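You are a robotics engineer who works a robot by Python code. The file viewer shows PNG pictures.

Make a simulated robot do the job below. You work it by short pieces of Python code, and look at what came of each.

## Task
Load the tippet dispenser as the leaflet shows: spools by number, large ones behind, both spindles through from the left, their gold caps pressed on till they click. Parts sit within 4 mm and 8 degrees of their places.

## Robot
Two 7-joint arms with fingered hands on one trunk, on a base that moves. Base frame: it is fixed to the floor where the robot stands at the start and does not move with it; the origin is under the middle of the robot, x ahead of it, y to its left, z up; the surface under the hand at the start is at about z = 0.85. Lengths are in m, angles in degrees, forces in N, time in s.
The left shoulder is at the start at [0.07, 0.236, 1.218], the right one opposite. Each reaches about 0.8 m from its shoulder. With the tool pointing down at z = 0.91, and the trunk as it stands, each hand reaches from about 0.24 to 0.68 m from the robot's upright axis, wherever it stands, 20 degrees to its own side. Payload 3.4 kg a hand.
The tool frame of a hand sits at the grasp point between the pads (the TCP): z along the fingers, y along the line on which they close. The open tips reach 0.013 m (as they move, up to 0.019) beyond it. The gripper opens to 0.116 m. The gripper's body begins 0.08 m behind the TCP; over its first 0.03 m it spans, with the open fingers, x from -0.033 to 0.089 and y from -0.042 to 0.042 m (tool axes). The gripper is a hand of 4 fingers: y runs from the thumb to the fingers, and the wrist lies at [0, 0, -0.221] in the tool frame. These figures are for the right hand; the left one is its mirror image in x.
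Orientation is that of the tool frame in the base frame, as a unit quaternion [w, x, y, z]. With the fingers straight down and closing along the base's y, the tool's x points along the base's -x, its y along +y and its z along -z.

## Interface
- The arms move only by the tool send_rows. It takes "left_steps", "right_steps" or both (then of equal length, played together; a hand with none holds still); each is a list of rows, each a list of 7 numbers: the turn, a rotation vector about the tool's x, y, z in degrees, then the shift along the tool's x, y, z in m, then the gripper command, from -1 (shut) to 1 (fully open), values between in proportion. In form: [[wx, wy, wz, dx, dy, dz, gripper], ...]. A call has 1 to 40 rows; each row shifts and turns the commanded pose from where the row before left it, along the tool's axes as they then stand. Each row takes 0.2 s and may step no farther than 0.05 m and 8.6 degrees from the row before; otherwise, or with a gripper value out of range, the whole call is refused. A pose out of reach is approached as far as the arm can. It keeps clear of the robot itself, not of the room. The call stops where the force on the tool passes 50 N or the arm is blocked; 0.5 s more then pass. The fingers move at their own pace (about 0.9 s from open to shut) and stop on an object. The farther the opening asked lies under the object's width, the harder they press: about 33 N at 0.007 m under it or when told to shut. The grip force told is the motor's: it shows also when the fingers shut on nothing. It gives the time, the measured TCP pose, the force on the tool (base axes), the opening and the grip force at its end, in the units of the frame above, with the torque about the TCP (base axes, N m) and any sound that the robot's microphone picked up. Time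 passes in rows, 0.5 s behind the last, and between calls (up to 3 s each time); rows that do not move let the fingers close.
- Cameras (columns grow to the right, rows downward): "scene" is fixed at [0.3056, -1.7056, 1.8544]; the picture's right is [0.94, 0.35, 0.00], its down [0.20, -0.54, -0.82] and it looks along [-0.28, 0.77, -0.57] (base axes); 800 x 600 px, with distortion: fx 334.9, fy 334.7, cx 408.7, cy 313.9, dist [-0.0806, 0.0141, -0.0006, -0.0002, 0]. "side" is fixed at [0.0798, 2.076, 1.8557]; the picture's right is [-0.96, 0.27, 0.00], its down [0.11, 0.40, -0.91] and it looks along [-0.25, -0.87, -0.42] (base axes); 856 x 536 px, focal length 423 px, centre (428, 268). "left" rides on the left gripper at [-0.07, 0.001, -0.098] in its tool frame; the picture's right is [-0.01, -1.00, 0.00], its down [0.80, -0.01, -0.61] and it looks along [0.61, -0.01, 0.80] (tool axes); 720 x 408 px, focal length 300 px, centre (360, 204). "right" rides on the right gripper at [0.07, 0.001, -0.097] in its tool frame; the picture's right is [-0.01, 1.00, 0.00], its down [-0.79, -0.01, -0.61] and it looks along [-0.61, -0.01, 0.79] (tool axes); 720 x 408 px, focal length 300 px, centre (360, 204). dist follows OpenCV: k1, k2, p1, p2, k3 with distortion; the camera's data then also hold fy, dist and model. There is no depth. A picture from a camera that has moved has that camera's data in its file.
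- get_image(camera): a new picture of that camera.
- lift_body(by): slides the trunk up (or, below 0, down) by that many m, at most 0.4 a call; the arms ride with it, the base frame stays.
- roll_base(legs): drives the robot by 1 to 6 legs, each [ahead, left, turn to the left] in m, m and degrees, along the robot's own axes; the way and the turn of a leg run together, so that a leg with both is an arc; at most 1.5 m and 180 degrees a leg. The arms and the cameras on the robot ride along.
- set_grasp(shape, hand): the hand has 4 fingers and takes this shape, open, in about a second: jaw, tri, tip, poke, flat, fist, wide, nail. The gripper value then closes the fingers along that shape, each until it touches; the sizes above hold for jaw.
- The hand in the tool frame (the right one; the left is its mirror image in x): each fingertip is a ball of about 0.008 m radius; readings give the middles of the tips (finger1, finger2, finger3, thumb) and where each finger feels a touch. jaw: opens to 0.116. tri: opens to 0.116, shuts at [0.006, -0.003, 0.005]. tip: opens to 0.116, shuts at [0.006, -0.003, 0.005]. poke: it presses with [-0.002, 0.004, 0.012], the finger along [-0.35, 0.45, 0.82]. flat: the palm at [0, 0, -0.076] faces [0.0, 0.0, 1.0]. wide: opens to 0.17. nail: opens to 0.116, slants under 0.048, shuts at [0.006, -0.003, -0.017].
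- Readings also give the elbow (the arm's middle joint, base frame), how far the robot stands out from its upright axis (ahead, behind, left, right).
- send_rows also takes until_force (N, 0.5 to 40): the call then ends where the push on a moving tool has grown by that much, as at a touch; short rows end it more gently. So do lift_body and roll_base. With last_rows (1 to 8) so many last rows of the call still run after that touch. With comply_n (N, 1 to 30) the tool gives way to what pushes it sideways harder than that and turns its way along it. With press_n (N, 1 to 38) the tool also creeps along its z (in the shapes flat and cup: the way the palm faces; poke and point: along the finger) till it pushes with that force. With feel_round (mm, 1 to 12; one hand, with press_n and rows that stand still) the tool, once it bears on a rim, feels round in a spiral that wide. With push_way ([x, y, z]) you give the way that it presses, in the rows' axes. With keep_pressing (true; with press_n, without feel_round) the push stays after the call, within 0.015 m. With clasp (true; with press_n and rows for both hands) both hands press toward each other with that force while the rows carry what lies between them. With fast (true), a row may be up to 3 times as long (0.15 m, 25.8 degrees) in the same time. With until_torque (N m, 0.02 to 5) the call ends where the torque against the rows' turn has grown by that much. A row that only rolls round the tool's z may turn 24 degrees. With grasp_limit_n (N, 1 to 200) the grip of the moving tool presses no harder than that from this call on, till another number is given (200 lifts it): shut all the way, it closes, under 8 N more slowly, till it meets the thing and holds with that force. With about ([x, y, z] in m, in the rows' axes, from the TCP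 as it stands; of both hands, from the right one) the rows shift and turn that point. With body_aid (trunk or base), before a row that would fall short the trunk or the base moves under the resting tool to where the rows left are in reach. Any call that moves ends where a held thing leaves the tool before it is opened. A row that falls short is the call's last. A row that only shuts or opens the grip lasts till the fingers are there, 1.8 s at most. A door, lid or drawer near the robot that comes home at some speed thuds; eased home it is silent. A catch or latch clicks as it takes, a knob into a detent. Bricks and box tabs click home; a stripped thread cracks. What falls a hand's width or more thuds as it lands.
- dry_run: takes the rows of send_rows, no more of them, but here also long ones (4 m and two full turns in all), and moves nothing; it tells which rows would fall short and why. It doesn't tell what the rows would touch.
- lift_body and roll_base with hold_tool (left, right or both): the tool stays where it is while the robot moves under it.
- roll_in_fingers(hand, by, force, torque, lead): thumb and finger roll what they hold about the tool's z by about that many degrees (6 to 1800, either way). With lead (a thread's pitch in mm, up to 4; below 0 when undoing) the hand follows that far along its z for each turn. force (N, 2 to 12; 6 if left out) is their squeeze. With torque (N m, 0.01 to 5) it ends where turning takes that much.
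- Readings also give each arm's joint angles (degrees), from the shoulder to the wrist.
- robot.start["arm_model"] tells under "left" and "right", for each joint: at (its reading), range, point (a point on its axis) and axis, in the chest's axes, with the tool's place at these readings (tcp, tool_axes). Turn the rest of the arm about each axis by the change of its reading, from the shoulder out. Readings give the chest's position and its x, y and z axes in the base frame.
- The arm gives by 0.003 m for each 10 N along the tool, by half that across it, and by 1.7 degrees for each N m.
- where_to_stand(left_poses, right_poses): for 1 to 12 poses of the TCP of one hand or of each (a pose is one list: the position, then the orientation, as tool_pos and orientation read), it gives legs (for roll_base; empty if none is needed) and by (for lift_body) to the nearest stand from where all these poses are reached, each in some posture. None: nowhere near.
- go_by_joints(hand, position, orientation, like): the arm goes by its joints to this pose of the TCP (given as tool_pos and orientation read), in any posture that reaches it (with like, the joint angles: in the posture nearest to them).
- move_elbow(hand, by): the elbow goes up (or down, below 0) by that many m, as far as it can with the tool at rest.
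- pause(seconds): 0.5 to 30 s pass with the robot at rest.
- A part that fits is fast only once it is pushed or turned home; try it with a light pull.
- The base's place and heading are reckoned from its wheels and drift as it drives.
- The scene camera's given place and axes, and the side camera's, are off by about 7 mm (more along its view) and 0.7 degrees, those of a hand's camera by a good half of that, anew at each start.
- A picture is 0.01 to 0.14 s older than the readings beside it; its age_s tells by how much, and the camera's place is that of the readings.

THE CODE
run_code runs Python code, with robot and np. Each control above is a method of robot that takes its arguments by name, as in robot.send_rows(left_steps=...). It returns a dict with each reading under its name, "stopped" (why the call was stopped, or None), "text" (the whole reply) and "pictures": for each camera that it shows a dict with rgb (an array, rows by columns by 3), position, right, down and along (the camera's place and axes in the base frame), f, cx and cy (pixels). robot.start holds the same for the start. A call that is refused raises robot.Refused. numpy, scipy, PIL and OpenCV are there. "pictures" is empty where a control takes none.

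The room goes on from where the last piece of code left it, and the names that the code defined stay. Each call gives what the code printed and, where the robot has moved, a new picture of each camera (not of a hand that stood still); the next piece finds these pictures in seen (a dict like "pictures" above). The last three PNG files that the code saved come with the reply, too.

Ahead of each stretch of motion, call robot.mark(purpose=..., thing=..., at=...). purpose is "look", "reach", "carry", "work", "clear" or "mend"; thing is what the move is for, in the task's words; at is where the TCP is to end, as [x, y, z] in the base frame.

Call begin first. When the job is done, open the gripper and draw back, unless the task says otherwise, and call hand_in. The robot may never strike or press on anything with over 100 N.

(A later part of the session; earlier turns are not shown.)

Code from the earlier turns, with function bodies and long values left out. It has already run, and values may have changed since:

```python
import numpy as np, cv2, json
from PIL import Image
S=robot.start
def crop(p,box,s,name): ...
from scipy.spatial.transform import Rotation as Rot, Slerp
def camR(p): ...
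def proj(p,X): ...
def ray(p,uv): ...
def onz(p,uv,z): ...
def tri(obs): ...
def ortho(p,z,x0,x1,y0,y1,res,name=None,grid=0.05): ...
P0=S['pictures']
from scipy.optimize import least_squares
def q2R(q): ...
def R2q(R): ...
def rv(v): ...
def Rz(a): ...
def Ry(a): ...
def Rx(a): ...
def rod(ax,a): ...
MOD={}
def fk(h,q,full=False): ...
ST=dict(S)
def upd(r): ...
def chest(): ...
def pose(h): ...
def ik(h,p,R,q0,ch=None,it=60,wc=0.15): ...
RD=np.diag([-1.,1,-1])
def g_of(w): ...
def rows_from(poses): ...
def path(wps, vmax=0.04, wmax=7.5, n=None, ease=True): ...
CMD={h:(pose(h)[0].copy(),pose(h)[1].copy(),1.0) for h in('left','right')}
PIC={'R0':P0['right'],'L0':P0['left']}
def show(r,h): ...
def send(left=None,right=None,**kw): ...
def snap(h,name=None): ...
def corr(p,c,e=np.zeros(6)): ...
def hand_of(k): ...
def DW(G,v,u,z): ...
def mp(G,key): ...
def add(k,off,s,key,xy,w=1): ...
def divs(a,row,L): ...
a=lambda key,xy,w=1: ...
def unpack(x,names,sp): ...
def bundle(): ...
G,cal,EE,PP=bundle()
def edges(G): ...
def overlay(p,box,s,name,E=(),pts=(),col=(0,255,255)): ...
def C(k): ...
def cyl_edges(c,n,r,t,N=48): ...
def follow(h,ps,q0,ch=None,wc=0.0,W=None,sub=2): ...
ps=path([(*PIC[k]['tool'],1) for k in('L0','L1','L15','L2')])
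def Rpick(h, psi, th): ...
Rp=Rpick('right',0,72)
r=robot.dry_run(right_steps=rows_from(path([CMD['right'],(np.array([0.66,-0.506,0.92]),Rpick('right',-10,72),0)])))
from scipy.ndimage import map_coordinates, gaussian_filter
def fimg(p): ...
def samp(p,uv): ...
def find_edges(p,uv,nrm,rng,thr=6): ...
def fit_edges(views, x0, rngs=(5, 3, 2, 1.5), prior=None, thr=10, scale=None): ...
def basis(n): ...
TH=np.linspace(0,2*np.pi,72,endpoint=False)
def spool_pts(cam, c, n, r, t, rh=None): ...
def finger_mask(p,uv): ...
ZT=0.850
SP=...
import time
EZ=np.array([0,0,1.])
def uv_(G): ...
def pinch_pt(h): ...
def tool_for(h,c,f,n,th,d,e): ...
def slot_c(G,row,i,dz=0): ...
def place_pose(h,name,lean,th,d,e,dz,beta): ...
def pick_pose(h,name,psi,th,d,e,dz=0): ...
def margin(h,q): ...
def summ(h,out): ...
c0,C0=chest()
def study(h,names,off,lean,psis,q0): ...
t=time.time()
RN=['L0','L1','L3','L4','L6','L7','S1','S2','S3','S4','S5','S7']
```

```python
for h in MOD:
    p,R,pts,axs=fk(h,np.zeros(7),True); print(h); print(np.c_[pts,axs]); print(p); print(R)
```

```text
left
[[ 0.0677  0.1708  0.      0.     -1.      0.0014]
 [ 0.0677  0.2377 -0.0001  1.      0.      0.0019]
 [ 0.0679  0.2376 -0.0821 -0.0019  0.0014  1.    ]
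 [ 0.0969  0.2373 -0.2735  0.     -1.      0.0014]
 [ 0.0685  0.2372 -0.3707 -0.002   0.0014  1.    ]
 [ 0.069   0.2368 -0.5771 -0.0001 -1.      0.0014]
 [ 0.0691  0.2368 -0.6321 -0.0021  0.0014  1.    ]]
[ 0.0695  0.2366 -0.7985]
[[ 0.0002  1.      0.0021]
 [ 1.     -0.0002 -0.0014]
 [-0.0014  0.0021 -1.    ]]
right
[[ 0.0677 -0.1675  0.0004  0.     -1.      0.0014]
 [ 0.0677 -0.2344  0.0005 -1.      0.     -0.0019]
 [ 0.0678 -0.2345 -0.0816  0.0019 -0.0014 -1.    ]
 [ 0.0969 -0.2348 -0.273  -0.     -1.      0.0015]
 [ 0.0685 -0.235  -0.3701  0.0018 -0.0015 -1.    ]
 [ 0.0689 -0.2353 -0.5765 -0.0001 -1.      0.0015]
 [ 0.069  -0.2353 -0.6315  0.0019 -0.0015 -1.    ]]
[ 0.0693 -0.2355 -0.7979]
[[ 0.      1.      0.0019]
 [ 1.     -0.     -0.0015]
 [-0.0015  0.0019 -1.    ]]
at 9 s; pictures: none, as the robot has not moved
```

```python
TT=rod(np.array([-0.0014,-0.0019,0])/np.hypot(0.0014,0.0019),np.hypot(0.0014,0.0019))
SH={'left':np.array([0.0677,0.2377,0]),'right':np.array([0.0677,-0.2344,0.0005])}
A1=np.array([0.0287,0,-0.2735]); A2=np.array([-0.0287,0,-0.3035]); LT=0.2214; RT0=np.array([[0,1,0],[1,0,0],[0,0,-1.]])
q4g=np.linspace(0,150,601); dg=np.array([np.linalg.norm(A1+Ry(-a)@A2) for a in q4g]); i0=dg.argmax()
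SW=np.radians(np.arange(0,360,4.0))
def wrap(a): return (a+180)%360-180
def ik_all(h,p,R,ch=None):
    c,Cc=ch if ch is not None else chest(); s=1 if h=='left' else -1
    p=TT.T@(Cc.T@(p-c)-SH[h]); R=TT.T@Cc.T@R; w=p-LT*R[:,2]; d=np.linalg.norm(w)
    if d>dg[i0] or d<dg[-1]: return np.zeros((0,7)),np.zeros((0,3))
    q4=np.interp(-d,-dg[i0:],q4g[i0:]); R4=Ry(-q4); w0=A1+R4@A2
    Ra=Rot.align_vectors([w],[w0])[0]; Ru=Rot.from_rotvec(np.outer(SW,w/d))*Ra
    import warnings
    with warnings.catch_warnings():
        warnings.simplefilter('ignore')
        e=Ru.as_euler('YXZ',degrees=True); Rw=Rot.from_matrix(R4.T)*Ru.inv()*Rot.from_matrix(R@RT0.T); k=Rw.as_euler('ZYZ',degrees=True)
    el=(Ru.apply(A1)@TT.T+SH[h])@Cc.T+c; Q=[]
    for b1 in(0,1):
        a=np.c_[-e[:,0],s*e[:,1],s*e[:,2]]
        if b1: a=np.c_[wrap(a[:,0]+180),wrap(180-a[:,1]),wrap(a[:,2]+180)]
        for b2 in(0,1):
            b=np.c_[s*k[:,0],-k[:,1],s*k[:,2]]
            if b2: b=np.c_[wrap(b[:,0]+180),-b[:,1],wrap(b[:,2]+180)]
            Q.append(np.c_[a,np.full(len(a),q4),b])
    Q=np.vstack(Q); el=np.vstack([el]*4); ok=margin(h,Q).min(1)>0
    return Q[ok],el[ok]
for h in MOD:
    Q,el=ik_all(h,*pose(h)); i=np.abs(Q-ST[h+'_joint angles']).sum(1).argmin(); print(Q[i],ST[h+'_joint angles'],el[i],ST[h+'_elbow'])
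def natural(h,Q,el,ch):
    s=1 if h=='left' else -1; e=el-ch[0]
    return (Q[:,1]>10)&(s*e[:,1]>0.27)&(el[:,2]>0.97)&(np.abs(Q[:,2])<110)
def best(h,pz,ch,sign=1):
    Q,el=ik_all(h,*pz,ch)
    if len(Q)==0: return None
    ok=natural(h,Q,el,ch)&(sign*Q[:,5]>0)
    if not ok.any(): return None
    Q=Q[ok]; m=margin(h,Q).min(1); i=m.argmax(); return m[i],Q[i]
for off in([0,0,0],[0.05,-0.1,-0.08],[0.05,-0.1,0.06]):
    ch=(c0+off,C0); print(off)
    for nm in RN:
        s=''
        for psi in(-40,-20,0,20,40,60,80):
            pk=pick_pose('right',nm,psi,73,0.005,0.002); s+='|%3d:'%psi
            for sg in(1,-1):
                b=best('right',pk,ch,sg); s+=' %2d(%4d,%4d)'%(b[0],b[1][4],b[1][6]) if b else '  -           '
        print(nm,s)
```

```text
2,-159)|-20: 31( 132,  -5) 20( -23,-151)|  0: 27( 136,   4) 28( -30, 143)| 20: 33( 115,  45) 33( -64,-134)| 40: 45(  50, 103) 45( 114,   8)| 60: 37(  17, 134) 50( 113,   0)| 80: 29(   3, 142) 33( 127, -15)
L4 |-40: 22( 141, -18) 29( -15,-142)|-20: 24( 139,  29) 47(   3, 114)|  0: 59(  93,  83) 59( -86, -96)| 20: 42(  44, 129) 57( 106,   3)| 40:  -             -           | 60:  -             -           | 80:  -             -           
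L6 |-40: 33( 130,  -5) 23(   3,-148)|-20: 24( 139, -23) 24( -13,-147)|  0: 21( 142,  31) 50(   0, 121)| 20: 66(  57, 105) 58( 103,  21)| 40: 27(  29, 144) 37(  97,  -3)| 60:  -             -           | 80:  -             -           
L7 |-40: 15( 148,   1) 36( -22,-135)|-20: 47( 116,  49) 60( -58,-111)|  0: 52(  66, 119) 58( 102,   8)| 20:  -             -           | 40:  -             -           | 60:  -             -           | 80:  -             -           
S1 |-40: 14( 120,   3)  3( -47,-168)|-20: 16( 133,  19) 13( -43,-158)|  0: 13( 125,  27) 13( -54,-152)| 20: 16( 106,  39) 16( -73,-140)| 40: 25(  66,  75) 25(-113,-104)| 60: 37(  21, 118) 37( 104,   1)| 80: 36(   0, 135) 39( 122,  -9)
S2 |-40: 14( 126,  16) 11( -48,-158)|-20: 11( 129,  35) 11( -50,-144)|  0: 13( 110,  44) 13( -69,-135)| 20: 21(  89,  64) 21( -90,-115)| 40: 33(  59,  88) 33(-120, -91)| 60: 47(  20, 117) 34( 113,  -6)| 80: 40(  -2, 131) 30( 133, -20)
S3 |-40: 20( 142,  69) 20( -37,-110)|-20: 29( 117,  78) 29( -62,-101)|  0: 42(  87,  90) 42( -92, -89)| 20: 39(  62, 105) 39(-117, -74)| 40: 20(  43, 116) 27( 133, -20)| 60:  9(   0, 131)  8( 154, -41)| 80:  -             -           
S4 |-40:  -             -           |-20:  -             -           |  0:  -             -           | 20:  -             -           | 40:  -             -           | 60:  -             -           | 80:  -             -           
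S5 |-40:  -             -           |-20: 28( 135,  -6) 20(  -6,-151)|  0: 15( 148,   1) 36( -19, 132)| 20: 54(  85,  83) 54( -94, -96)| 40: 14(  27, 152) 14(  98, -13)| 60:  -             -           | 80:  -             -           
S7 |-40: 23( 140,   4) 36( -31,-124)|-20: 44( 118,  76) 44( -59,-101)|  0: 52(  80, 104) 52( -99, -75)| 20: 43(  48, 128) 44( 117,  -6)| 40:  -             -           | 60:  -             -           | 80:  -             -           
[0.05, -0.1, -0.08]
L0 |-40:  3( 160,  -2) 15(   3,-156)|-20:  -            14(  -9,-157)|  0: 16( 147,  34) 42(  15, 129)| 20: 39(  42, 132) 58( 105,  30)| 40: 15(  17, 156) 42(  98,   5)| 60:  -             -           | 80:  -             -           
L1 |-40:  -             -           |-20:  -             -           |  0:  2( 127,  75)  2( -52,-104)| 20: 14(  98,  79) 14( -81,-100)| 40: 28(  60,  97) 28(-119, -82)| 60: 41(  15, 129) 27(-134, -71)| 80: 34(   0, 136) 23( 140, -15)
L3 |-40:  -             -           |-20:  7( 152,   7)  4( -21,-165)|  0:  8( 152,  14)  6( -27,-165)| 20:  8( 142,  12)  8( -27, 161)| 40: 15( 118,  34) 15( -61,-145)| 60: 29(   8, 142) 29( 131,   8)| 80: 18(  -3, 153) 39( 124,   6)
L4 |-40: 11( 152,   0) 20(  -9,-151)|-20: 11( 152,  11) 16( -26,-154)|  0: 22( 131,  71) 22(   0, 144)| 20: 35(  86,  94) 35( -93, -85)| 40: 37(  34, 132) 40( 123,   8)| 60: 21(   4, 150) 33( 128,  -3)| 80:  7(   0, 147)  6( 154, -28)
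L6 |-40:  2( 161,   5) 16(   8,-153)|-20:  4( 159,  -1) 13(  -3,-158)|  0:  1( 162,  -6) 11( -15,-160)| 20: 18( 145,  27) 39(  11, 132)| 40: 39(  43, 125) 53( 107,  31)| 60: 17(  10, 154) 43( 120,   8)| 80:  -             -           
L7 |-40:  8( 155,  -8) 21( -15,-150)|-20: 20( 143,  49) 25( -33,-110)|  0: 36( 104,  85) 36( -75, -94)| 20: 46(  48, 125) 42(-117, -60)| 40: 23(  13, 148) 38( 122,   1)| 60:  -             -           | 80:  -             -           
S1 |-40:  -             -           |-20:  -             -           |  0:  -             -           | 20:  -             -           | 40:  -             -           | 60:  7( -32, 163)  7( 147, -16)| 80: 19( -13, 151) 19( 142,  -9)
S2 |-40:  -             -           |-20:  -             -           |  0:  -             -           | 20:  -             -           | 40:  1(  93,  60)  1( -86,-119)| 60: 12(  67,  77) 12(-112,-102)| 80: 24(  33, 104) 23( 121,   0)
S3 |-40:  -             -           |-20:  1( 113,  67)  1( -66,-112)|  0: 12(  95,  75) 12( -84,-104)| 20: 24(  74,  83) 24(-105, -96)| 40: 30(  47,  98) 30(-132, -81)| 60: 33(  13, 119) 22(-141, -80)| 80: 21(   0, 123) 14(-148, -82)
S4 |-40:  2( 161, -14) 15(   0,-156)|-20:  6( 157,  37) 34(   5, 137)|  0: 46(  58, 125) 57( 104,  33)| 20:  -             -           | 40:  -             -           | 60:  -             -           | 80:  -             -           
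S5 |-40:  -             -           |-20:  3( 160,   0) 13(   4,-158)|  0:  1( 162,  -9) 11(  -7,-160)| 20:  6( 157,  24) 26(   0, 145)| 40: 46(  50, 119) 63(  98,  43)| 60: 13(  10, 158) 49( 114,   8)| 80:  -             -           
S7 |-40:  4( 143,  -5)  4( -34, 166)|-20: 10(-144, -86) 10(  35,  93)|  0: 22( 106,  88) 22( -73, -91)| 20: 32(  59, 108) 32(-120, -71)| 40: 40(  32, 126) 34(-125, -65)| 60: 28(   7, 138) 21( 142, -16)| 80:  4(  -1, 136)  2( 158, -36)
[0.05, -0.1, 0.06]
L0 |-40: 39( 124,   5) 30(  -5,-141)|-20: 36( 127, -11) 36( -26,-135)|  0: 59( 103,  63) 58( -71,-113)| 20: 36(  56, 126) 36( 109, -11)| 40:  -             -           | 60:  -             -           | 80:  -             -           
L1 |-40: 27( 125,  26) 22( -50,-149)|-20: 26( 127,  47) 26( -52,-132)|  0: 31( 104,  56) 31( -75,-123)| 20: 40(  75,  76) 40(-104,-103)| 40: 53(  46,  99) 36( 103, -10)| 60: 48(  11, 122) 35( 126, -23)| 80: 29(  -1, 126) 22( 138, -36)
L3 |-40: 16( 127,  12)  9( -42,-162)|-20: 43( 116,   3) 17( -32,-153)|  0: 36( 126,  14) 19( -42,-152)| 20: 35( 121,  34) 35( -17, 120)| 40: 42(  85,  61) 42( -94,-118)| 60: 53(  22, 118) 53( 110,  -4)| 80: 38(   7, 133) 44( 115, -12)
L4 |-40: 42( 121,   0) 29( -23,-142)|-20: 40( 123,   6) 38( -38,-133)|  0: 48( 112,  61) 48( -67,-118)| 20: 61(  62,  98) 51(-112, -83)| 40: 46(  34, 125) 47( 112, -11)| 60:  -             -           | 80:  -             -           
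L6 |-40: 13( 150,  20) 26(  -2,-145)|-20: 38( 124,   0) 27( -15,-144)|  0: 33( 130,  -3) 30( -34,-141)| 20: 66(  96,  48) 54(  95,  26)| 40: 51(  39, 120) 48( 111,  -3)| 60:  -             -           | 80:  -             -           
L7 |-40: 38( 125,  -9) 39( -25,-132)|-20: 44( 119,  44) 51( -50,-120)|  0: 62(  90,  86) 62( -89, -93)| 20: 53(  53, 118) 53( 110,  -8)| 40:  -             -           | 60:  -             -           | 80:  -             -           
S1 |-40:  7( 113,  13)  5( -66,-166)|-20: 35(  99,   7)  9( -56,-162)|  0: 27( 117,  19) 15( -57,-156)| 20: 25( 109,  26) 19(-110,-151)| 40: 27(  90,  43) 27( -89,-136)| 60: 34(  50,  81) 34(-129, -98)| 80: 45(   3, 123) 45( 117, -14)
S2 |-40: 31(  93,  13) 10( -68,-161)|-20: 25( 106,  20) 16( -64,-154)|  0: 23( 109,  33) 23( -70,-146)| 20: 24(  92,  43) 24( -87,-136)| 40: 30(  65,  65) 30(-114,-114)| 60: 39(  31,  94) 28(  99, -13)| 80: 49(   1, 119) 35( 115, -19)
S3 |-40: 20( 120,  48) 20( -59,-131)|-20: 27( 109,  61) 27( -70,-118)|  0: 27(  91,  71) 27( -88,-108)| 20: 36(  71,  83) 36(-108, -96)| 40: 36(  48,  96) 32(-131, -83)| 60: 31(  16, 111) 23( 138, -38)| 80: 18(   0, 114) 14( 148, -52)
S4 |-40: 31(  99,  14) 31( -11,-131)|-20: 33( -21, 134) 33( 125, -23)|  0:  -             -           | 20:  -             -           | 40:  -             -           | 60:  -             -           | 80:  -             -           
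S5 |-40:  -             -           |-20:  -             -           |  0: 36( 127,   0) 26( -26,-145)| 20: 51( 112,  35) 44( -58,-127)| 40: 43(  47, 121) 39( 124, -10)| 60:  -             -           | 80:  -             -           
S7 |-40: 30( 132,  41) 33( -42,-131)|-20: 37( 119,  63) 37( -60,-116)|  0: 48(  93,  81) 48( -86, -98)| 20: 52(  62, 102) 46(-117, -77)| 40: 43(  18, 126) 34( 129, -23)| 60:  -             -           | 80:  -             -
at 9 s; pictures: none, as the robot has not moved
```

```python
sc=robot.get_image(camera='scene')['pictures']['scene']; sd=robot.get_image(camera='side')['pictures']['side']
def box_edges(p,R,lo,hi):
    import itertools
    c=[np.array(x) for x in itertools.product(*zip(lo,hi))]
    return [(p+R@a,p+R@b) for i,a in enumerate(c) for b in c[i+1:] if (a!=b).sum()==1]
def cr(p,box,s): return np.array(Image.fromarray(p['rgb']).crop(box).resize((int((box[2]-box[0])*s),int((box[3]-box[1])*s)),Image.BICUBIC))
Image.fromarray(np.hstack([cr(P0['scene'],(480,205,570,295),9),cr(sc,(495,225,585,315),9)])).save('a.png')
Image.fromarray(np.hstack([cr(P0['side'],(215,150,315,250),8),cr(sd,(205,160,305,260),8)])).save('b.png')
def tool_hit(p,uv,ax,val):
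    t,R=p['tool']; o=R.T@(p['position']-t); d=R.T@ray(p,uv); return o+d*(val-o[ax])/d[ax]
for k,uv in(('R0',(591,199)),('R1',(596,197))): print(k,[tool_hit(C(k),uv,0,x) for x in(0.028,0.031,0.033)])
for nm,uv in dict(dip=(504,156),tip=(483,142),f_pip=(130,212),f_dip=(208,162),f_tip=(232,146),b_dip=(243,243),b_tip=(254,222),base=(178,360)).items():
    print(nm,tool_hit(C('R1'),uv,0,-0.019 if nm[:2]=='b_' else 0.019))
```

```text
R0 [array([ 0.028 ,  0.0508, -0.0473]), array([ 0.031 ,  0.047 , -0.0513]), array([ 0.033 ,  0.0445, -0.054 ])]
R1 [array([ 0.028 ,  0.0558, -0.0444]), array([ 0.031 ,  0.0519, -0.0484]), array([ 0.033 ,  0.0492, -0.0511])]
dip [ 0.019   0.0511 -0.0072]
tip [0.019  0.0474 0.0041]
f_pip [ 0.019  -0.0633 -0.0363]
f_dip [ 0.019  -0.0527 -0.0087]
f_tip [ 0.019  -0.0484  0.0036]
b_dip [-0.019  -0.0495 -0.0102]
b_tip [-0.019  -0.0486  0.0034]
base [ 0.019  -0.0308 -0.0768]
at 9 s; pictures: a.png, b.png
```

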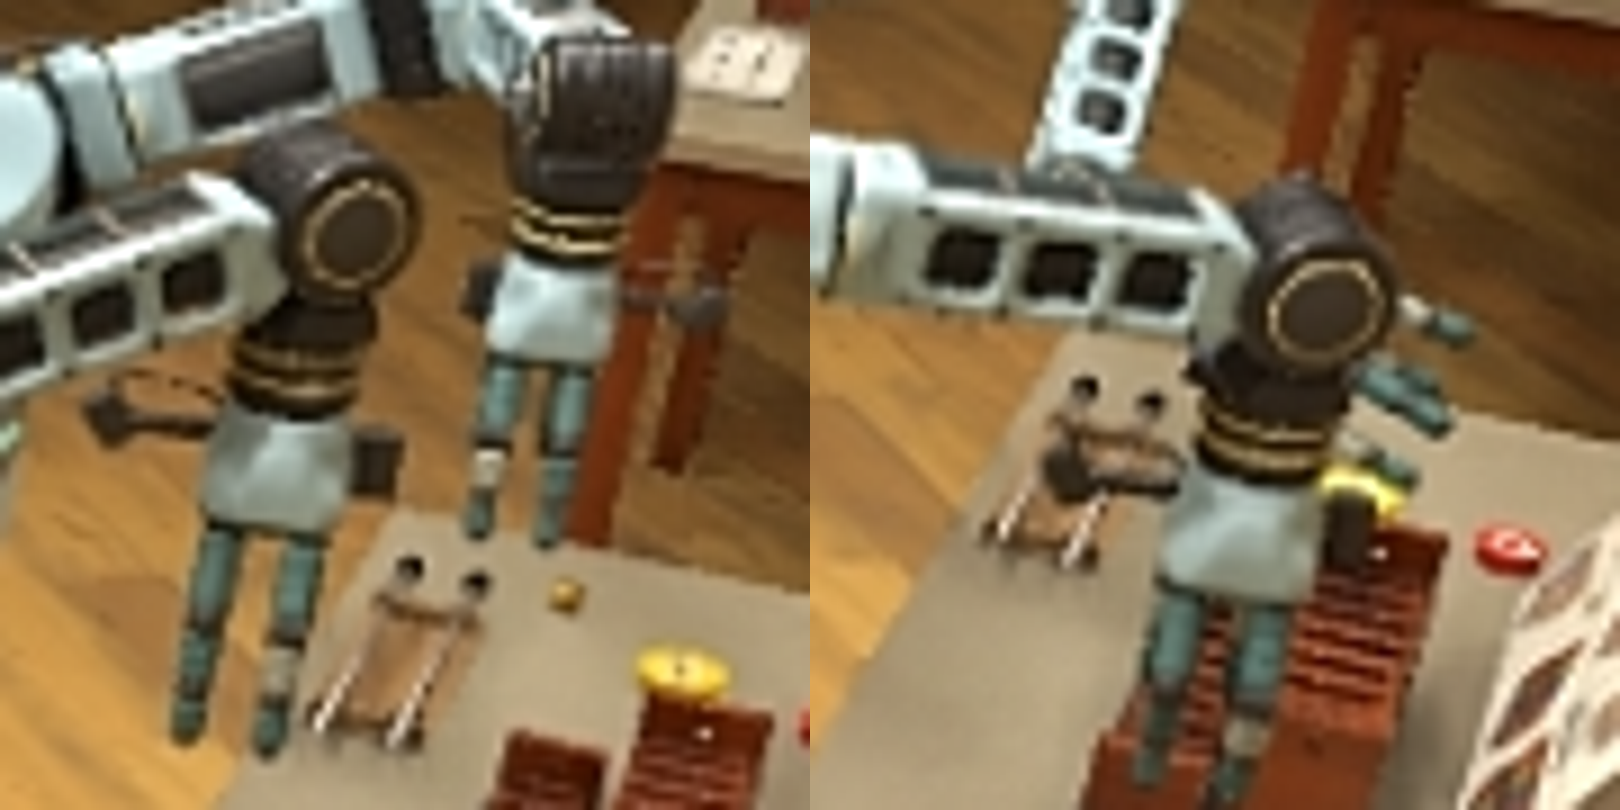

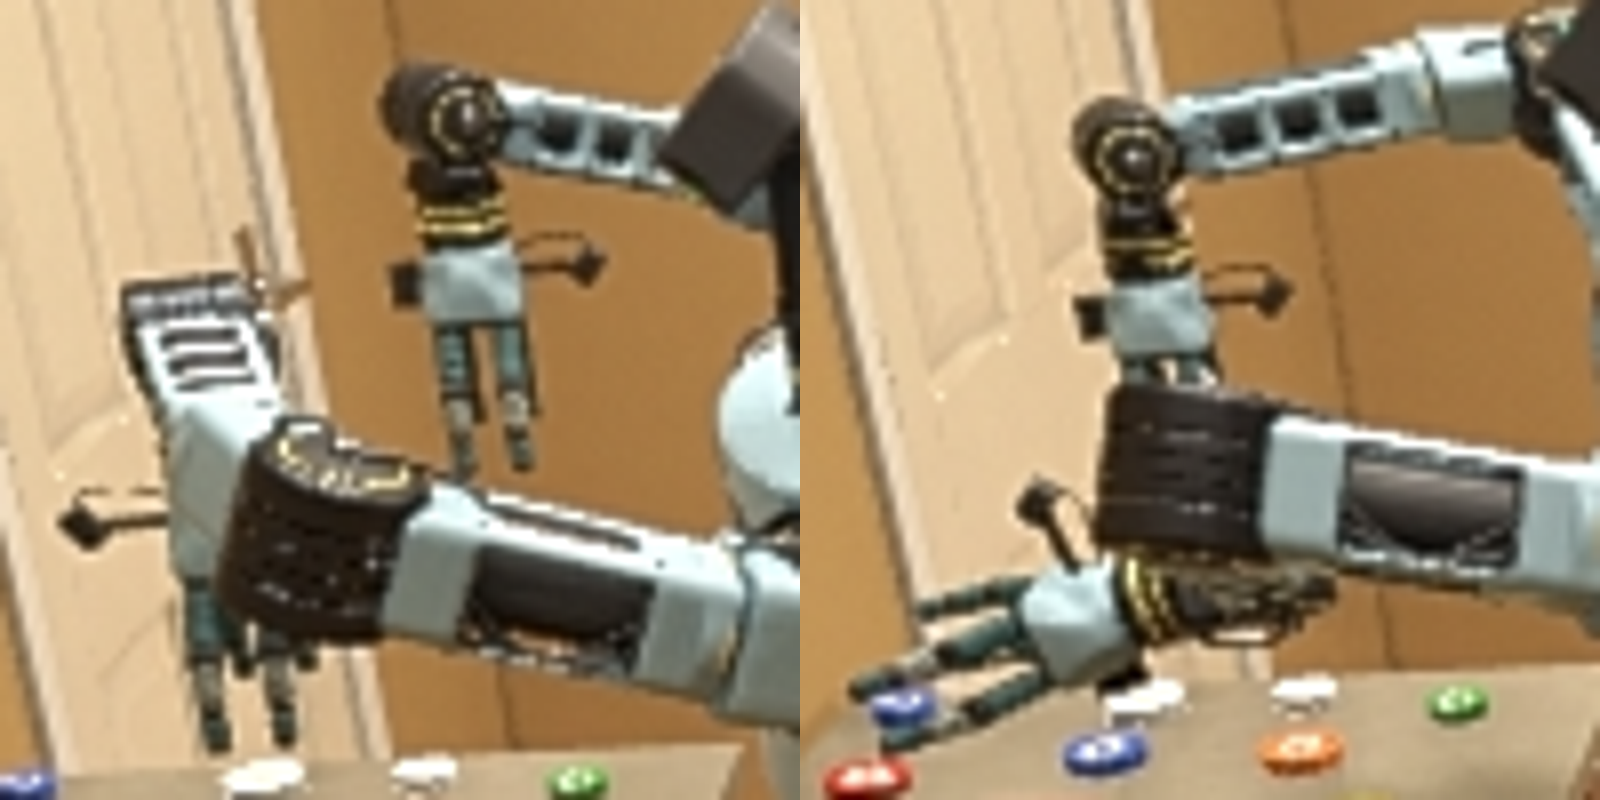

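```python
f34=lambda x,y:(130+x/3.4,y/3.4)
U,V=uv_(G)
def toD(X): X=np.asarray(X,float); d=X-[G['x'],G['y'],0]; U,V=uv_(G); return np.stack([d@V,d@U,X[...,2]],-1)
for nm,o in dict(br=[('L2',f34(1118,965)),('L15',f34(1135,453)),('R0',(720-972/4,408-722/4))],x56=[('L2',f34(729,704)),('L15',f34(747,157))],r56=[('L2',f34(1138,723)),('L15',f34(1210,198))],x45=[('L2',f34(324,678)),('L15',f34(279,112))]).items():
    X,e=tri([(C(k),uv) for k,uv in o]); print(nm,X,toD(X),e)
print('stand',toD(onz(C('R0'),(720-1105/4,408-480/4),ZT)))
print('corners',toD([0.7348,-0.1986,1.0991]),toD([0.8077,0.2235,1.0957]),toD([0.6636,0.2669,0.85]))
for nm,o in dict(tipB=[('L0',(486/2.2,182/2.2))],tipF=[('L0',(494/2.2,269/2.2))]).items(): print(nm,[toD(onz(C(o[0][0]),o[0][1],z)) for z in(0.87,0.88,0.89)])
print('capR',tri([(C('R0'),(742/2,431/2)),(C('R1'),(403.5,169.5)),(C('L1'),(678,12))]))
print('wall',toD(onz(C('R0'),(700/2,584/2),ZT)),toD(onz(C('L2'),(600,160),ZT)),'front edge',toD(onz(C('L1'),(300,286),ZT)),toD(onz(C('L1'),(700,326),ZT)))
print('side-cam',[ (n,toD(onz(P0['side'],(90+x/5,210+y/5),z))) for n,x,y,z in [('capL',688,661,0.86),('L2',604,605,0.864),('S6',637,530,0.864),('knobB',776,619,0.88),('knobF',837,617,0.88),('tipB',857,457,0.88),('tipF',915,455,0.88)]])
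print({k:np.round(toD([*v,0])[:2],3) for k,v in SP.items()})
Image.fromarray(np.hstack([cr(PIC['L1'],(640,0,720,80),6),cr(PIC['R1'],(380,145,430,195),9.6),cr(PIC['L2'],(600,260,680,340),6)])).save('a.png')
crop(PIC['L1'],(0,150,160,270),8,'b.png')
```

```text
br [ 0.6021 -0.1566  0.8585] [ 0.0836 -0.1227  0.8585] [array([ 0.1, -0.9]), array([ 0.4, -0.4]), array([ 0.4, -0.7])]
x56 [ 0.6749 -0.0258  0.9351] [0.1333 0.0186 0.9351] [array([ 0.1, -0. ]), array([-0.1,  0. ])]
r56 [ 0.6346 -0.1442  0.9612] [ 0.1135 -0.1049  0.9612] [array([ 0., -0.]), array([-0.,  0.])]
x45 [0.704  0.1094 0.9316] [0.139  0.1568 0.9316] [array([ 0., -0.]), array([0., 0.])]
stand [ 0.2833 -0.121   0.85  ]
corners [ 0.2215 -0.1416  1.0991] [0.222  0.2867 1.0957] [0.0726 0.3051 0.85  ]
tipB [array([-0.1893,  0.154 ,  0.87  ]), array([-0.1858,  0.15  ,  0.88  ]), array([-0.1823,  0.1461,  0.89  ])]
tipF [array([-0.2388,  0.1541,  0.87  ]), array([-0.234 ,  0.1502,  0.88  ]), array([-0.2292,  0.1463,  0.89  ])]
capR (array([ 0.5678, -0.3605,  0.8603]), [array([ 0.2, -0.3]), array([-0.1, -0.3]), array([ 0.9, -1. ])])
wall [ 0.3297 -0.3356  0.85  ] [ 0.3229 -0.402   0.85  ] front edge [-0.2765  0.0501  0.85  ] [-0.2765 -0.4801  0.85  ]
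side-cam [('capL', array([-0.1471,  0.4798,  0.86  ])), ('L2', array([-0.0528,  0.3937,  0.864 ])), ('S6', array([-0.0386,  0.2705,  0.864 ])), ('knobB', array([-0.213 ,  0.4557,  0.88  ])), ('knobF', array([-0.2621,  0.4578,  0.88  ])), ('tipB', array([-0.211 ,  0.1833,  0.88  ])), ('tipF', array([-0.2642,  0.185 ,  0.88  ]))]
{'L0': array([ 0.243, -0.45 ]), 'L1': array([-0.067, -0.47 ]), 'L3': array([ 0.01 , -0.235]), 'L4': array([ 0.082, -0.483]), 'L6': array([ 0.178, -0.277]), 'L7': array([ 0.081, -0.589]), 'S1': array([-0.115, -0.234]), 'S2': array([-0.141, -0.334]), 'S3': array([-0.167, -0.555]), 'S4': array([ 0.272, -0.599]), 'S5': array([ 0.219, -0.183]), 'S7': array([-0.042, -0.59 ]), 'S6': array([-0.017,  0.257]), 'S0': array([0.077, 0.356]), 'L2': array([-0.033,  0.381]), 'L5': array([0.204, 0.405])}
at 9 s; pictures: a.png, b.png
```

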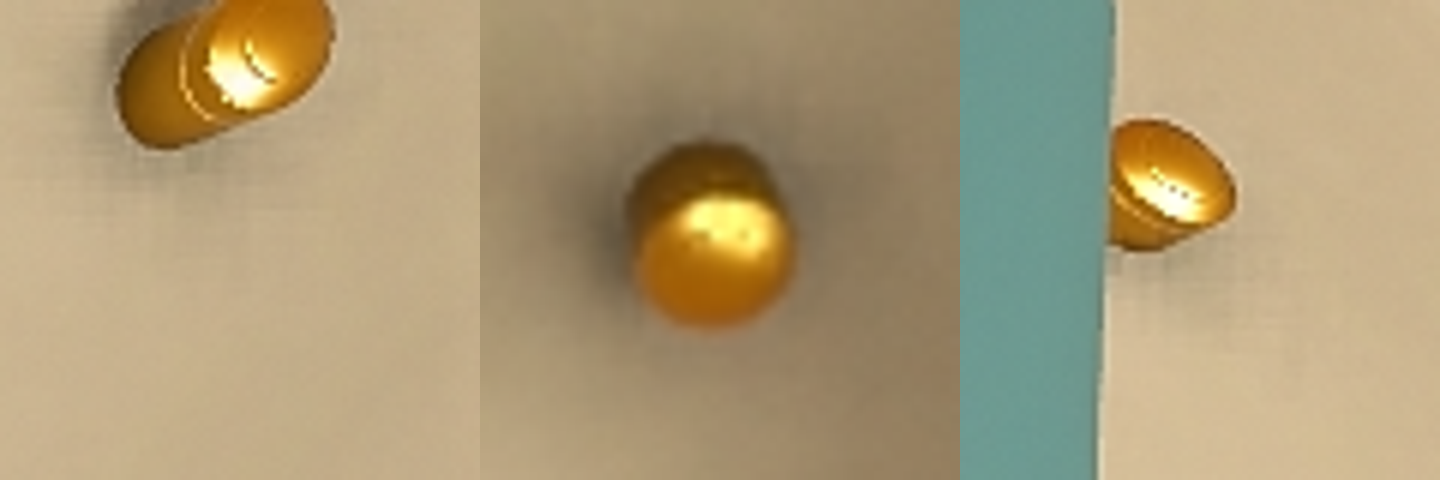

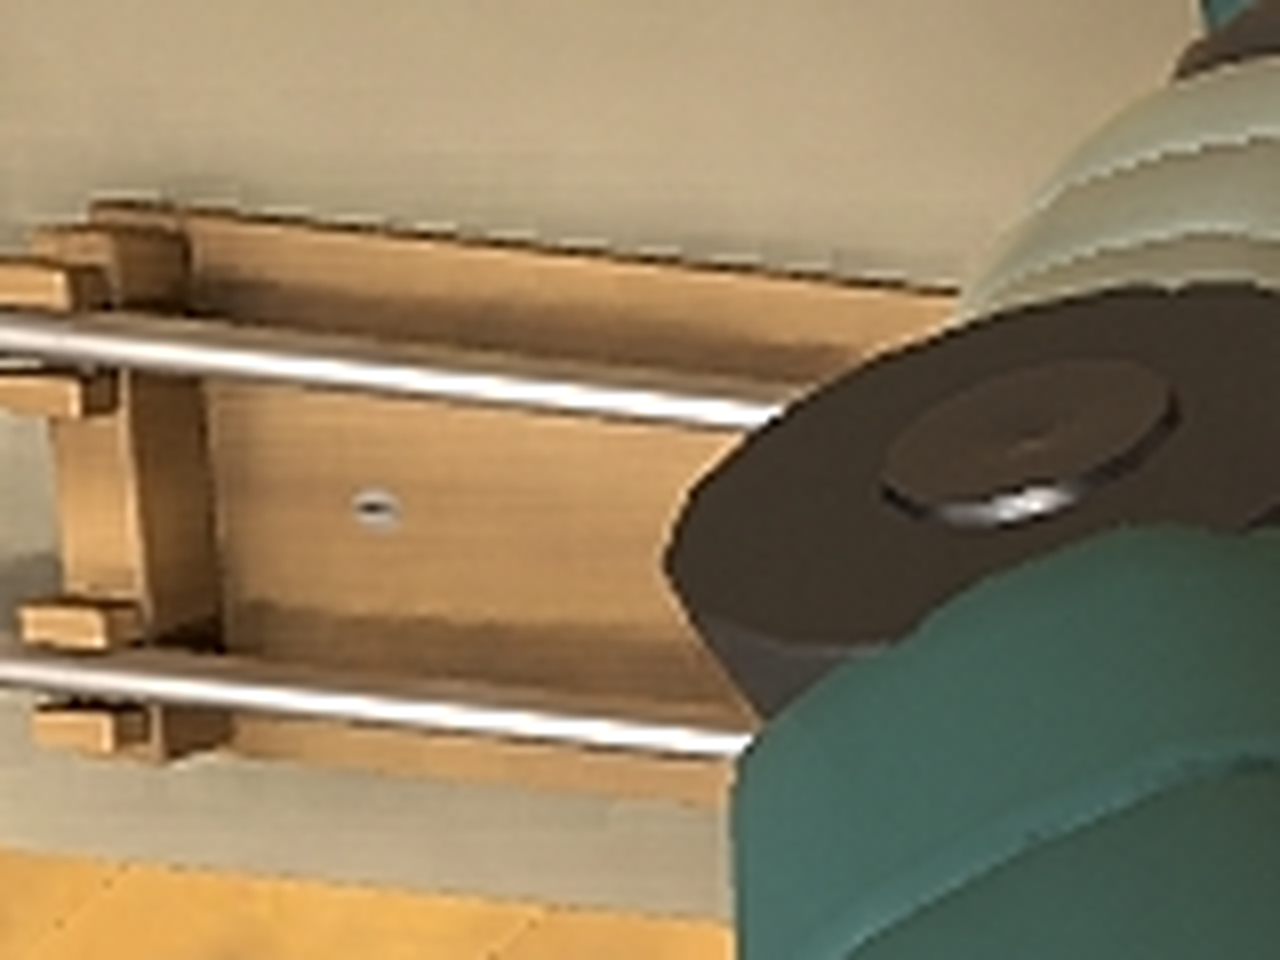

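```python
RAD={'L':0.0299,'S':0.0228}; TK=0.0136
CAPS={'R':np.array([0.567,-0.3605]),'L':DW(G,-0.128,0.463,0)[:2]}
ONTABLE=set(SP); PLACED=set()
def hand_spheres(h,w):
    s=1 if h=='right' else -1; out=[]; yt=w/2+0.008; yk=0.053 if w>0.03 else 0.048
    for x in(-0.019,0.019):
        for sy in(-1,1):
            tip=np.array([x,sy*yt,0.005]); kn=np.array([x,sy*yk,-0.045]); ba=np.array([x,sy*0.03,-0.08])
            for t in np.linspace(0,1,12): out.append([*(tip+(kn-tip)*t),0.008+0.0035*t**1.5,0 if (x*s<0 and t<0.35) else 1])
            for t in np.linspace(0.25,1,4): out.append([*(kn+(ba-kn)*t),0.0125,1])
    for x in(-0.02,0,0.02):
        for y in(-0.029,0,0.029):
            for z in(-0.09,-0.11): out.append([x,y,z,0.015,1])
    for y in(-0.012,0.012):
        for z in(-0.096,-0.108): out.append([-0.045*s,y,z,0.009,1])
    for x in(0.05,0.075): out.append([x*s,0,-0.10,0.019,1])
    for z in(-0.14,-0.17): out.append([0,0,z,0.035,1])
    out.append([0,0,-0.221,0.055,1])
    return np.array(out)
def sd_box(P,lo,hi):
    c=(np.array(lo)+hi)/2; e=(np.array(hi)-lo)/2; q=np.abs(P-c)-e
    return np.linalg.norm(np.maximum(q,0),axis=-1)+np.minimum(q.max(-1),0)
def sd_cyl(P,c,ax,r,hl):
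    d=P-c; a=np.abs(d[...,ax])-hl; d=np.delete(d,ax,-1); b=np.linalg.norm(d,axis=-1)-r
    return np.hypot(np.maximum(a,0),np.maximum(b,0))+np.minimum(np.maximum(a,b),0)
def scene_sd(X,skip=(),placed=None,ontable=None):
    P=toD(X); o={}; vF=G['vF']
    o['table']=sd_box(P,[-0.277,-0.68,ZT-0.09],[0.33,0.62,ZT]); o['wall']=0.33-P[...,0]
    o['rear']=sd_box(P,[-0.0352,-G['Li'],ZT],[0.0352,G['Li'],G['zdR']]); o['front']=sd_box(P,[vF-0.025,-G['Li'],ZT],[vF+0.025,G['Li'],G['zdF']])
    Pa=P.copy(); Pa[...,1]=np.abs(Pa[...,1])
    o['endR']=sd_box(Pa,[-G['hwR'],G['Li'],ZT],[G['hwR'],G['Lo'],G['zwR']]); o['endF']=sd_box(Pa,[vF-G['hwF'],G['Li'],ZT],[vF+G['hwF'],G['Lo'],G['zwF']])
    a=np.arctan2(0.245,0.142); d=P-[0.08,0,ZT+0.004]; Q=np.stack([d[...,0]*np.cos(a)+d[...,2]*np.sin(a),d[...,1],-d[...,0]*np.sin(a)+d[...,2]*np.cos(a)],-1)
    o['leaflet']=sd_box(Q,[0,-0.125,-0.006],[0.30,0.305,0.003]); o['stand']=np.minimum(sd_box(P,[0.08,-0.123,ZT],[0.285,0.303,ZT+0.003]),sd_box(P,[0.15,-0.05,ZT],[0.285,0.23,1.0]))
    o['rack']=sd_box(P,[-0.255,0.148,ZT],[-0.165,0.45,ZT+0.04])
    for k,c in CAPS.items():
        if 'cap'+k not in skip: o['cap'+k]=sd_cyl(P,toD([*c,ZT+0.012]),2,0.01,0.012)
    for n in (ONTABLE if ontable is None else ontable):
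        if n not in skip: o[n]=sd_cyl(P,toD([*SP[n],ZT+TK/2]),2,RAD[n[0]],TK/2)
    for n in (PLACED if placed is None else placed):
        if n not in skip: o['p'+n]=sd_cyl(P,toD(slot_c(G,n[0],int(n[1]))),1,RAD[n[0]],TK/2)
    return o
def clear(h,poses,w,skip=(),held=None,top=3,**kw):
    hs=hand_spheres(h,w)
    if held is not None:
        c,n,r_=held; a,b=basis(n); t=np.linspace(0,2*np.pi,20,endpoint=False)
        hs=np.vstack([hs,np.c_[c+(r_-0.0068)*(np.outer(np.cos(t),a)+np.outer(np.sin(t),b)),np.full(20,0.0068),np.ones(20)]])
    X=np.array([p[0]+hs[:,:3]@p[1].T for p in poses]); o=scene_sd(X,skip,**kw); res={}
    for k,d in o.items():
        d=d-hs[:,3]
        if k=='table': d=d[:,hs[:,4]>0]
        res[k]=float(d.min())
    return sorted([(round(v*1e3,1),k) for k,v in res.items()])[:top]
ORDER=['L%d'%i for i in range(8)]+['S%d'%i for i in range(8)]
HAND={n:('left' if SP[n][1]>0 else 'right') for n in SP}
for j,n in enumerate(ORDER):
    h=HAND[n]; s=''
    for psi in (range(-40,101,20) if h=='right' else range(40,-101,-20)):
        c=clear(h,[pick_pose(h,n,psi,70,0.006,0.002)],2*RAD[n[0]]+0.014,skip=(n,),ontable=ORDER[j:],placed=ORDER[:j],top=2)
        c=[x for x in c if x[1]!='table'][0]; s+='|%4d %5.0f %-7s'%(psi,*c)
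    print(n,h[0],s)
print(clear('right',[pick_pose('right','L0',0,70,0.006,0.002)],0.074,skip=('L0',)))
for n in ORDER[:8]:
    for lean in(-1,1): print(n,lean,clear('right',[place_pose('right',n,lean,70,0.006,0.002,0.009,0)],0.058,placed=ORDER[:int(n[1])]))
```

```text
L0 r | -40    27 capR   | -20    21 L4     |   0     7 L4     |  20    15 L4     |  40    35 L7     |  60    30 S4     |  80     5 S4     | 100   -40 wall   
L1 r | -40    31 S2     | -20    25 S3     |   0    18 S3     |  20    -4 S3     |  40    -4 S3     |  60    14 S7     |  80    -4 S7     | 100    -4 S7     
L2 l |  40     9 rack   |  20     4 rack   |   0     1 rack   | -20     1 rack   | -40    -8 capL   | -60   -10 capL   | -80    16 capL   |-100    30 capL   
L3 r | -40    -2 endF   | -20    -4 S1     |   0    -4 S1     |  20    15 S1     |  40    19 S1     |  60    28 capR   |  80    19 capR   | 100     4 capR   
L4 r | -40    37 L7     | -20    26 L7     |   0    17 L7     |  20     3 L7     |  40     1 L7     |  60    -4 L7     |  80    -4 L7     | 100    -4 L7     
L5 l |  40   -33 leaflet|  20    -3 S0     |   0    -2 S0     | -20    21 S0     | -40    30 S0     | -60    44 S0     | -80    60 S0     |-100    62 wall   
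L6 r | -40   -15 endR   | -20     9 capR   |   0     1 capR   |  20    -8 capR   |  40     1 capR   |  60     9 capR   |  80    20 capR   | 100    26 wall   
L7 r | -40    15 S7     | -20    -4 S7     |   0    -4 S7     |  20    14 S7     |  40    18 S7     |  60    31 S7     |  80    47 S7     | 100    55 S7     
S0 l |  40   -14 leaflet|  20    -5 leaflet|   0     4 leaflet| -20    12 leaflet| -40    24 leaflet| -60    37 leaflet| -80    49 leaflet|-100    36 leaflet
S1 r | -40    26 endF   | -20    30 S2     |   0    12 S2     |  20     2 S2     |  40     6 S2     |  60    -4 S2     |  80    -4 S2     | 100     3 S2     
S2 r | -40   128 endF   | -20   144 endF   |   0   127 S3     |  20   115 S3     |  40    82 S3     |  60    40 S3     |  80    35 S3     | 100    44 S7     
S3 r | -40    93 S7     | -20    98 S7     |   0    86 S7     |  20    75 S7     |  40    69 S7     |  60    61 S7     |  80    41 S7     | 100    25 S7     
S4 r | -40    25 wall   | -20    37 wall   |   0    37 wall   |  20    25 wall   |  40    17 wall   |  60    11 wall   |  80    -6 wall   | 100   -68 wall   
S5 r | -40   -49 pL6    | -20   -40 endR   |   0    16 stand  |  20    23 stand  |  40    25 capR   |  60    45 stand  |  80    47 wall   | 100   -15 wall   
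S6 l |  40   -15 endF   |  20     9 rack   |   0     4 rack   | -20     4 rack   | -40     9 rack   | -60    10 rack   | -80    30 capL   |-100    35 leaflet
S7 r | -40   216 capR   | -20   234 capR   |   0   238 capR   |  20   246 capR   |  40   258 capR   |  60   264 capR   |  80   251 capR   | 100   241 capR   
[(6.3, 'table'), (7.4, 'L4'), (61.0, 'L1')]
L0 -1 [(4.5, 'rear'), (9.1, 'endR'), (44.5, 'endF')]
L0 1 [(3.1, 'endR'), (17.5, 'rear'), (30.8, 'endF')]
L1 -1 [(4.5, 'rear'), (18.9, 'pL0'), (38.9, 'endR')]
L1 1 [(-4.7, 'endR'), (-0.8, 'pL0'), (4.5, 'rear')]
L2 -1 [(4.5, 'rear'), (18.9, 'pL1'), (47.6, 'pL0')]
L2 1 [(-0.8, 'pL1'), (4.5, 'rear'), (8.1, 'pL0')]
L3 -1 [(4.5, 'rear'), (18.9, 'pL2'), (45.8, 'endR')]
L3 1 [(-0.8, 'pL2'), (4.5, 'rear'), (8.1, 'pL1')]
L4 -1 [(4.5, 'rear'), (18.9, 'pL3'), (46.1, 'endR')]
L4 1 [(-0.8, 'pL3'), (4.5, 'rear'), (8.1, 'pL2')]
L5 -1 [(4.5, 'rear'), (18.9, 'pL4'), (21.0, 'endR')]
L5 1 [(-0.8, 'pL4'), (4.5, 'rear'), (8.1, 'pL3')]
L6 -1 [(-4.7, 'endR'), (4.5, 'rear'), (18.9, 'pL5')]
L6 1 [(-0.8, 'pL5'), (4.5, 'rear'), (8.1, 'pL4')]
L7 -1 [(3.1, 'endR'), (17.5, 'rear'), (18.9, 'pL6')]
L7 1 [(-0.8, 'pL6'), (4.5, 'rear'), (8.1, 'pL5')]
at 9 s; pictures: none, as the robot has not moved
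```

```python
PSI={}
for j,n in enumerate(ORDER):
    h=HAND[n]; PSI[n]=[]
    for psi in (range(-40,101,10) if h=='right' else range(40,-101,-10)):
        c=clear(h,[pick_pose(h,n,psi,70,0.006,0.002)],2*RAD[n[0]]+0.014,skip=(n,),ontable=ORDER[j:],placed=ORDER[:j],top=2)
        if [x for x in c if x[1]!='table'][0][0]>=8: PSI[n].append(psi)
def cands(h,pz,ch,mm=12):
    Q,el=ik_all(h,*pz,ch)
    if len(Q)==0: return Q
    s=1 if h=='left' else -1; e=el-ch[0]
    ok=(Q[:,1]>-5)&(Q[:,1]<110)&(s*e[:,1]>0.25)&(el[:,2]>1.0)&(margin(h,Q).min(1)>mm)&(Q[:,3]>25)
    return Q[ok]
def choose(n,ch,mm=12,leans=(-1,1)):
    h=HAND[n]; res=[]
    for lean in leans:
        Qp=cands(h,place_pose(h,n,lean,70,0.006,0.002,0.01,0 if n[0]=='L' else 16),ch,mm)
        Qp=Qp[Qp[:,5]>0] if len(Qp) else Qp
        if not len(Qp): continue
        for psi in PSI[n]:
            Qk=cands(h,pick_pose(h,n,psi,70,0.006,0.002),ch,mm)
            if not len(Qk): continue
            D=np.linalg.norm(Qk[:,None]-Qp[None],axis=-1); i,j=np.unravel_index(D.argmin(),D.shape)
            res.append((D[i,j],lean,psi,Qk[i],Qp[j]))
    return sorted(res,key=lambda x:x[0])
t=time.time()
for dz in(-0.05,0,0.04):
  for dx in(0.05,0.08,0.11):
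    for dy in(0,-0.05):
        ch=(c0+[dx,dy,dz],C0); s=''
        for n in ORDER:
            r=choose(n,ch); s+=' %s:%3d%s'%(n,r[0][0],'+' if r[0][1]>0 else '-') if r else ' %s: -- '%n
        print(dx,dy,dz,s)
print(time.time()-t)
```

```text
0.05 0 -0.05  L0:143- L1:131- L2:139+ L3:113- L4:144- L5:146+ L6:141- L7:154- S0:117- S1: --  S2:126- S3:161- S4:184- S5: --  S6:135+ S7:182+
0.05 -0.05 -0.05  L0: --  L1:134- L2:145+ L3:110- L4:156- L5:143+ L6:132- L7:140- S0:112- S1: --  S2:122- S3:149- S4:181- S5:154- S6:141+ S7:193+
0.08 0 -0.05  L0:141- L1:129- L2:135+ L3:110- L4:142- L5:149+ L6:136- L7:163- S0:120- S1: --  S2:124- S3:167- S4: --  S5: --  S6:135+ S7:193+
0.08 -0.05 -0.05  L0: --  L1:133- L2:143+ L3:107- L4:154- L5:151+ L6:129- L7:139- S0:115- S1: --  S2:128- S3:151- S4:181- S5: --  S6:140+ S7:205+
0.11 0 -0.05  L0:139- L1:129- L2:131+ L3:107- L4:145- L5:146+ L6:133- L7:152- S0:123- S1: --  S2: --  S3: --  S4: --  S5: --  S6:134+ S7:201+
0.11 -0.05 -0.05  L0:136- L1:135- L2:139+ L3:106- L4:157- L5:152+ L6:126- L7:138- S0:122- S1: --  S2:126- S3:153- S4: --  S5: --  S6: --  S7: -- 
0.05 0 0  L0:169- L1:134- L2:142+ L3:116- L4:184- L5:145+ L6:185+ L7:164- S0:121- S1:276- S2:130- S3:185- S4: --  S5:164- S6:140+ S7:160+
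0.05 -0.05 0  L0: --  L1:184- L2:215+ L3:112- L4:185- L5: --  L6:136- L7:153- S0:118- S1:279- S2:128- S3:166- S4:183- S5:158- S6:147+ S7:178+
0.08 0 0  L0:147- L1:168- L2:138+ L3:114- L4:184- L5:150+ L6:140- L7:165+ S0:124- S1:270- S2:132- S3:190- S4: --  S5: --  S6:140+ S7:169+
0.08 -0.05 0  L0: --  L1:132- L2:145+ L3:109- L4:176- L5:149+ L6:132- L7:160- S0:121- S1:271- S2:130- S3:170- S4:186- S5:159- S6:147+ S7: -- 
0.11 0 0  L0:145- L1:143- L2:135+ L3:112- L4:160- L5:148+ L6:137- L7:171- S0:128- S1:269- S2:139- S3: --  S4: --  S5: --  S6:139+ S7:178+
0.11 -0.05 0  L0:138- L1:135- L2:144+ L3:108- L4:166- L5:155+ L6:131- L7:155- S0:127- S1:268- S2:142- S3:175- S4:191- S5: --  S6:146+ S7: -- 
0.05 0 0.04  L0:163- L1:143- L2:214+ L3:119- L4:162- L5: --  L6:179- L7:162+ S0:123- S1:269- S2:136- S3:180- S4: --  S5:166- S6:143+ S7:165+
0.05 -0.05 0.04  L0: --  L1:139- L2:206+ L3:114- L4:166- L5: --  L6:234- L7:153- S0:123- S1:269- S2:133- S3:176- S4:185- S5:161- S6:150+ S7:173-
0.08 0 0.04  L0:168- L1:145- L2:141+ L3:118- L4:166- L5:153+ L6:180+ L7:160- S0:127- S1:269- S2:139- S3:187- S4:196- S5: --  S6:143+ S7:177+
0.08 -0.05 0.04  L0: --  L1:139- L2:197- L3:113- L4:171- L5: --  L6:135- L7:157- S0:127- S1:269- S2:136- S3:184- S4:186- S5:161- S6:150+ S7: -- 
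0.11 0 0.04  L0:150- L1:149- L2:138+ L3:116- L4:172- L5:152+ L6:139- L7:163- S0:132- S1:270- S2:142- S3:197- S4: --  S5: --  S6:143+ S7:181+
0.11 -0.05 0.04  L0:144- L1:147- L2:194- L3:112- L4:177- L5:156+ L6:134- L7:160- S0:133- S1:269- S2:140- S3:193- S4:190- S5: --  S6:150+ S7: -- 
6.239457845687866
at 9 s; pictures: none, as the robot has not moved
```

```python
def fkw(h,q,ch=None):
    c,Cc=ch if ch is not None else chest(); p,R=fk(h,q); return Cc@p+c,Cc@R
def jline(h,qa,qb,n,ch=None): return [fkw(h,qa+(qb-qa)*t,ch) for t in np.linspace(0,1,n)]
ch=(c0+[0.08,0,-0.05],C0)
for n in ORDER[:8]:
    h=HAND[n]; print(n,PSI[n])
    for r in choose(n,ch,mm=15)[:3]:
        _,lean,psi,qk,qp=r
        ps=jline(h,qk,qp,25,ch); o=follow(h,ps,qk,ch,wc=0.05); o2=follow(h,ps[::-1],qp,ch,wc=0.05)
        rot=sum(np.degrees(Rot.from_matrix(a[1].T@b[1]).magnitude()) for a,b in zip(ps[:-1],ps[1:])); ln=sum(np.linalg.norm(a[0]-b[0]) for a,b in zip(ps[:-1],ps[1:]))
        f=lambda u:'e%.0f m%.0f j%d'%(u['err']*1e3,u['m'],u['j'])
        print('  ',lean,psi,np.round(qk).astype(int),np.round(qp).astype(int),'rot %.0f len %.2f'%(rot,ln),f(summ(h,o)),f(summ(h,o2)),'zmin %.3f'%min(p[0][2] for p in ps))
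```

```text
L0 [-40, -30, -20, -10, 20, 30, 40, 50, 60, 70]
   -1 20 [  79   66 -124   55   42   37  144] [ 121    8 -126   90  -47   45   68] rot 224 len 0.64 e0 m24 j3 e0 m21 j3 zmin 0.878
   -1 30 [  68   58 -111   33   25   55  156] [ 113   13 -117   90  -60   51   74] rot 218 len 0.63 e0 m16 j7 e0 m13 j7 zmin 0.878
   -1 -10 [  8  59 -19  84   5 -16 148] [ 89  18 -88  90 -88  72  81] rot 242 len 0.78 e0 m25 j7 e0 m30 j7 zmin 0.878
L1 [-40, -30, -20, -10, 0, 60]
   -1 60 [  82  102 -128   75    0   79  138] [ 108   22 -110   96  -70   57   77] rot 196 len 0.56 e0 m20 j3 e0 m31 j3 zmin 0.874
   -1 0 [151  62 117 124 104  77  82] [ 84  24 -82  96 -92  76  81] rot 253 len 1.98 e0 m20 j1 e0 m3 j1 zmin 0.852
L2 [40, 30, -70, -80, -90, -100]
   1 -70 [  81   69 -124   63    8   71  145] [ 109   32 -113   96  -60   62   44] rot 202 len 0.33 e0 m24 j3 e0 m24 j7 zmin 0.878
   1 -80 [ 63  62 -94  47 -10  86 150] [ 91  35 -90  96 -76  75  49] rot 195 len 0.34 e0 m22 j7 e0 m22 j7 zmin 0.878
   1 40 [  87   55 -131  120    3  -97 -138] [ 121   25 -129   96  -44   53   36] rot 184 len 0.53 e62 m2 j3 e18 m2 j3 zmin 0.878
L3 [20, 30, 40, 50, 60, 70, 80, 90]
   -1 90 [  86   68 -126   80   -4   70  144] [ 110   33 -112  105  -70   56   74] rot 174 len 0.25 e0 m22 j3 e0 m24 j7 zmin 0.878
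   -1 80 [  83   76 -122   89   -3   59  146] [ 110   33 -112  105  -70   56   74] rot 181 len 0.25 e0 m25 j7 e0 m23 j7 zmin 0.878
   -1 70 [  91   82 -131   98    2   48  144] [ 117   30 -121  105  -63   51   71] rot 188 len 0.25 e0 m18 j3 e0 m26 j7 zmin 0.878
L4 [-40, -30, -20, -10, 0, 10]
   -1 10 [  83  103 -125   98   53   24  115] [ 124   33 -129  108  -58   47   65] rot 229 len 0.50 e0 m23 j3 e0 m19 j3 zmin 0.878
   -1 0 [  86  105 -128  106   91   21   79] [ 124   33 -129  108  -58   47   65] rot 235 len 0.57 e0 m20 j3 e0 m19 j3 zmin 0.878
   -1 -10 [  79  103 -124  112  125   30   51] [ 124   33 -129  108  -58   47   65] rot 242 len 0.67 e0 m22 j3 e0 m19 j3 zmin 0.878
L5 [-10, -20, -30, -40, -50, -60, -70, -80, -90, -100]
   1 -20 [  74   48 -107   55   46   16  136] [ 119   12 -125   90  -43   50   44] rot 237 len 0.60 e0 m29 j3 e0 m23 j3 zmin 0.878
   1 -30 [  74   41 -114   39   30   34  155] [ 114   15 -118   90  -51   54   49] rot 231 len 0.54 e0 m17 j7 e0 m13 j7 zmin 0.878
   1 -10 [ 50  48 -64  64  29  -5 131] [ 108   17 -111   90  -59   59   52] rot 241 len 0.70 e0 m38 j3 e0 m36 j3 zmin 0.878
L6 [-30, -20, 60, 70, 80, 90, 100]
   -1 60 [  69   59 -102   55    3   59  155] [ 103   53 -103  114  -77   65   67] rot 195 len 0.28 e0 m17 j7 e0 m16 j7 zmin 0.878
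   -1 70 [ 66  45 -95  29  -6  80 156] [ 91  54 -90 114 -82  72  69] rot 188 len 0.28 e0 m16 j7 e0 m15 j7 zmin 0.878
   1 -20 [  88   54 -129  108   -6  -71 -146] [ 114    9 -118   87  -68   89 -103] rot 174 len 0.60 e0 m11 j3 e129 m2 j5 zmin 0.878
L7 [-40, 20, 30, 40, 50, 60, 70, 80, 90, 100]
   -1 30 [ 29  80 -73  38  18  73 150] [ 73  58 -70 116 -87  81  66] rot 219 len 0.51 e0 m22 j7 e0 m22 j7 zmin 0.860
   1 -40 [  85   99 -127  108  -21  -50 -144] [ 125    8 -131   93  -58   79 -107] rot 181 len 0.72 e0 m8 j3 e5 m2 j3 zmin 0.878
   -1 20 [-41  77  11  59   4  53 156] [ 49  48 -41 116 -99  97  65] rot 224 len 0.51 e0 m17 j7 e0 m19 j6 zmin 0.868
at 9 s; pictures: none, as the robot has not moved
```

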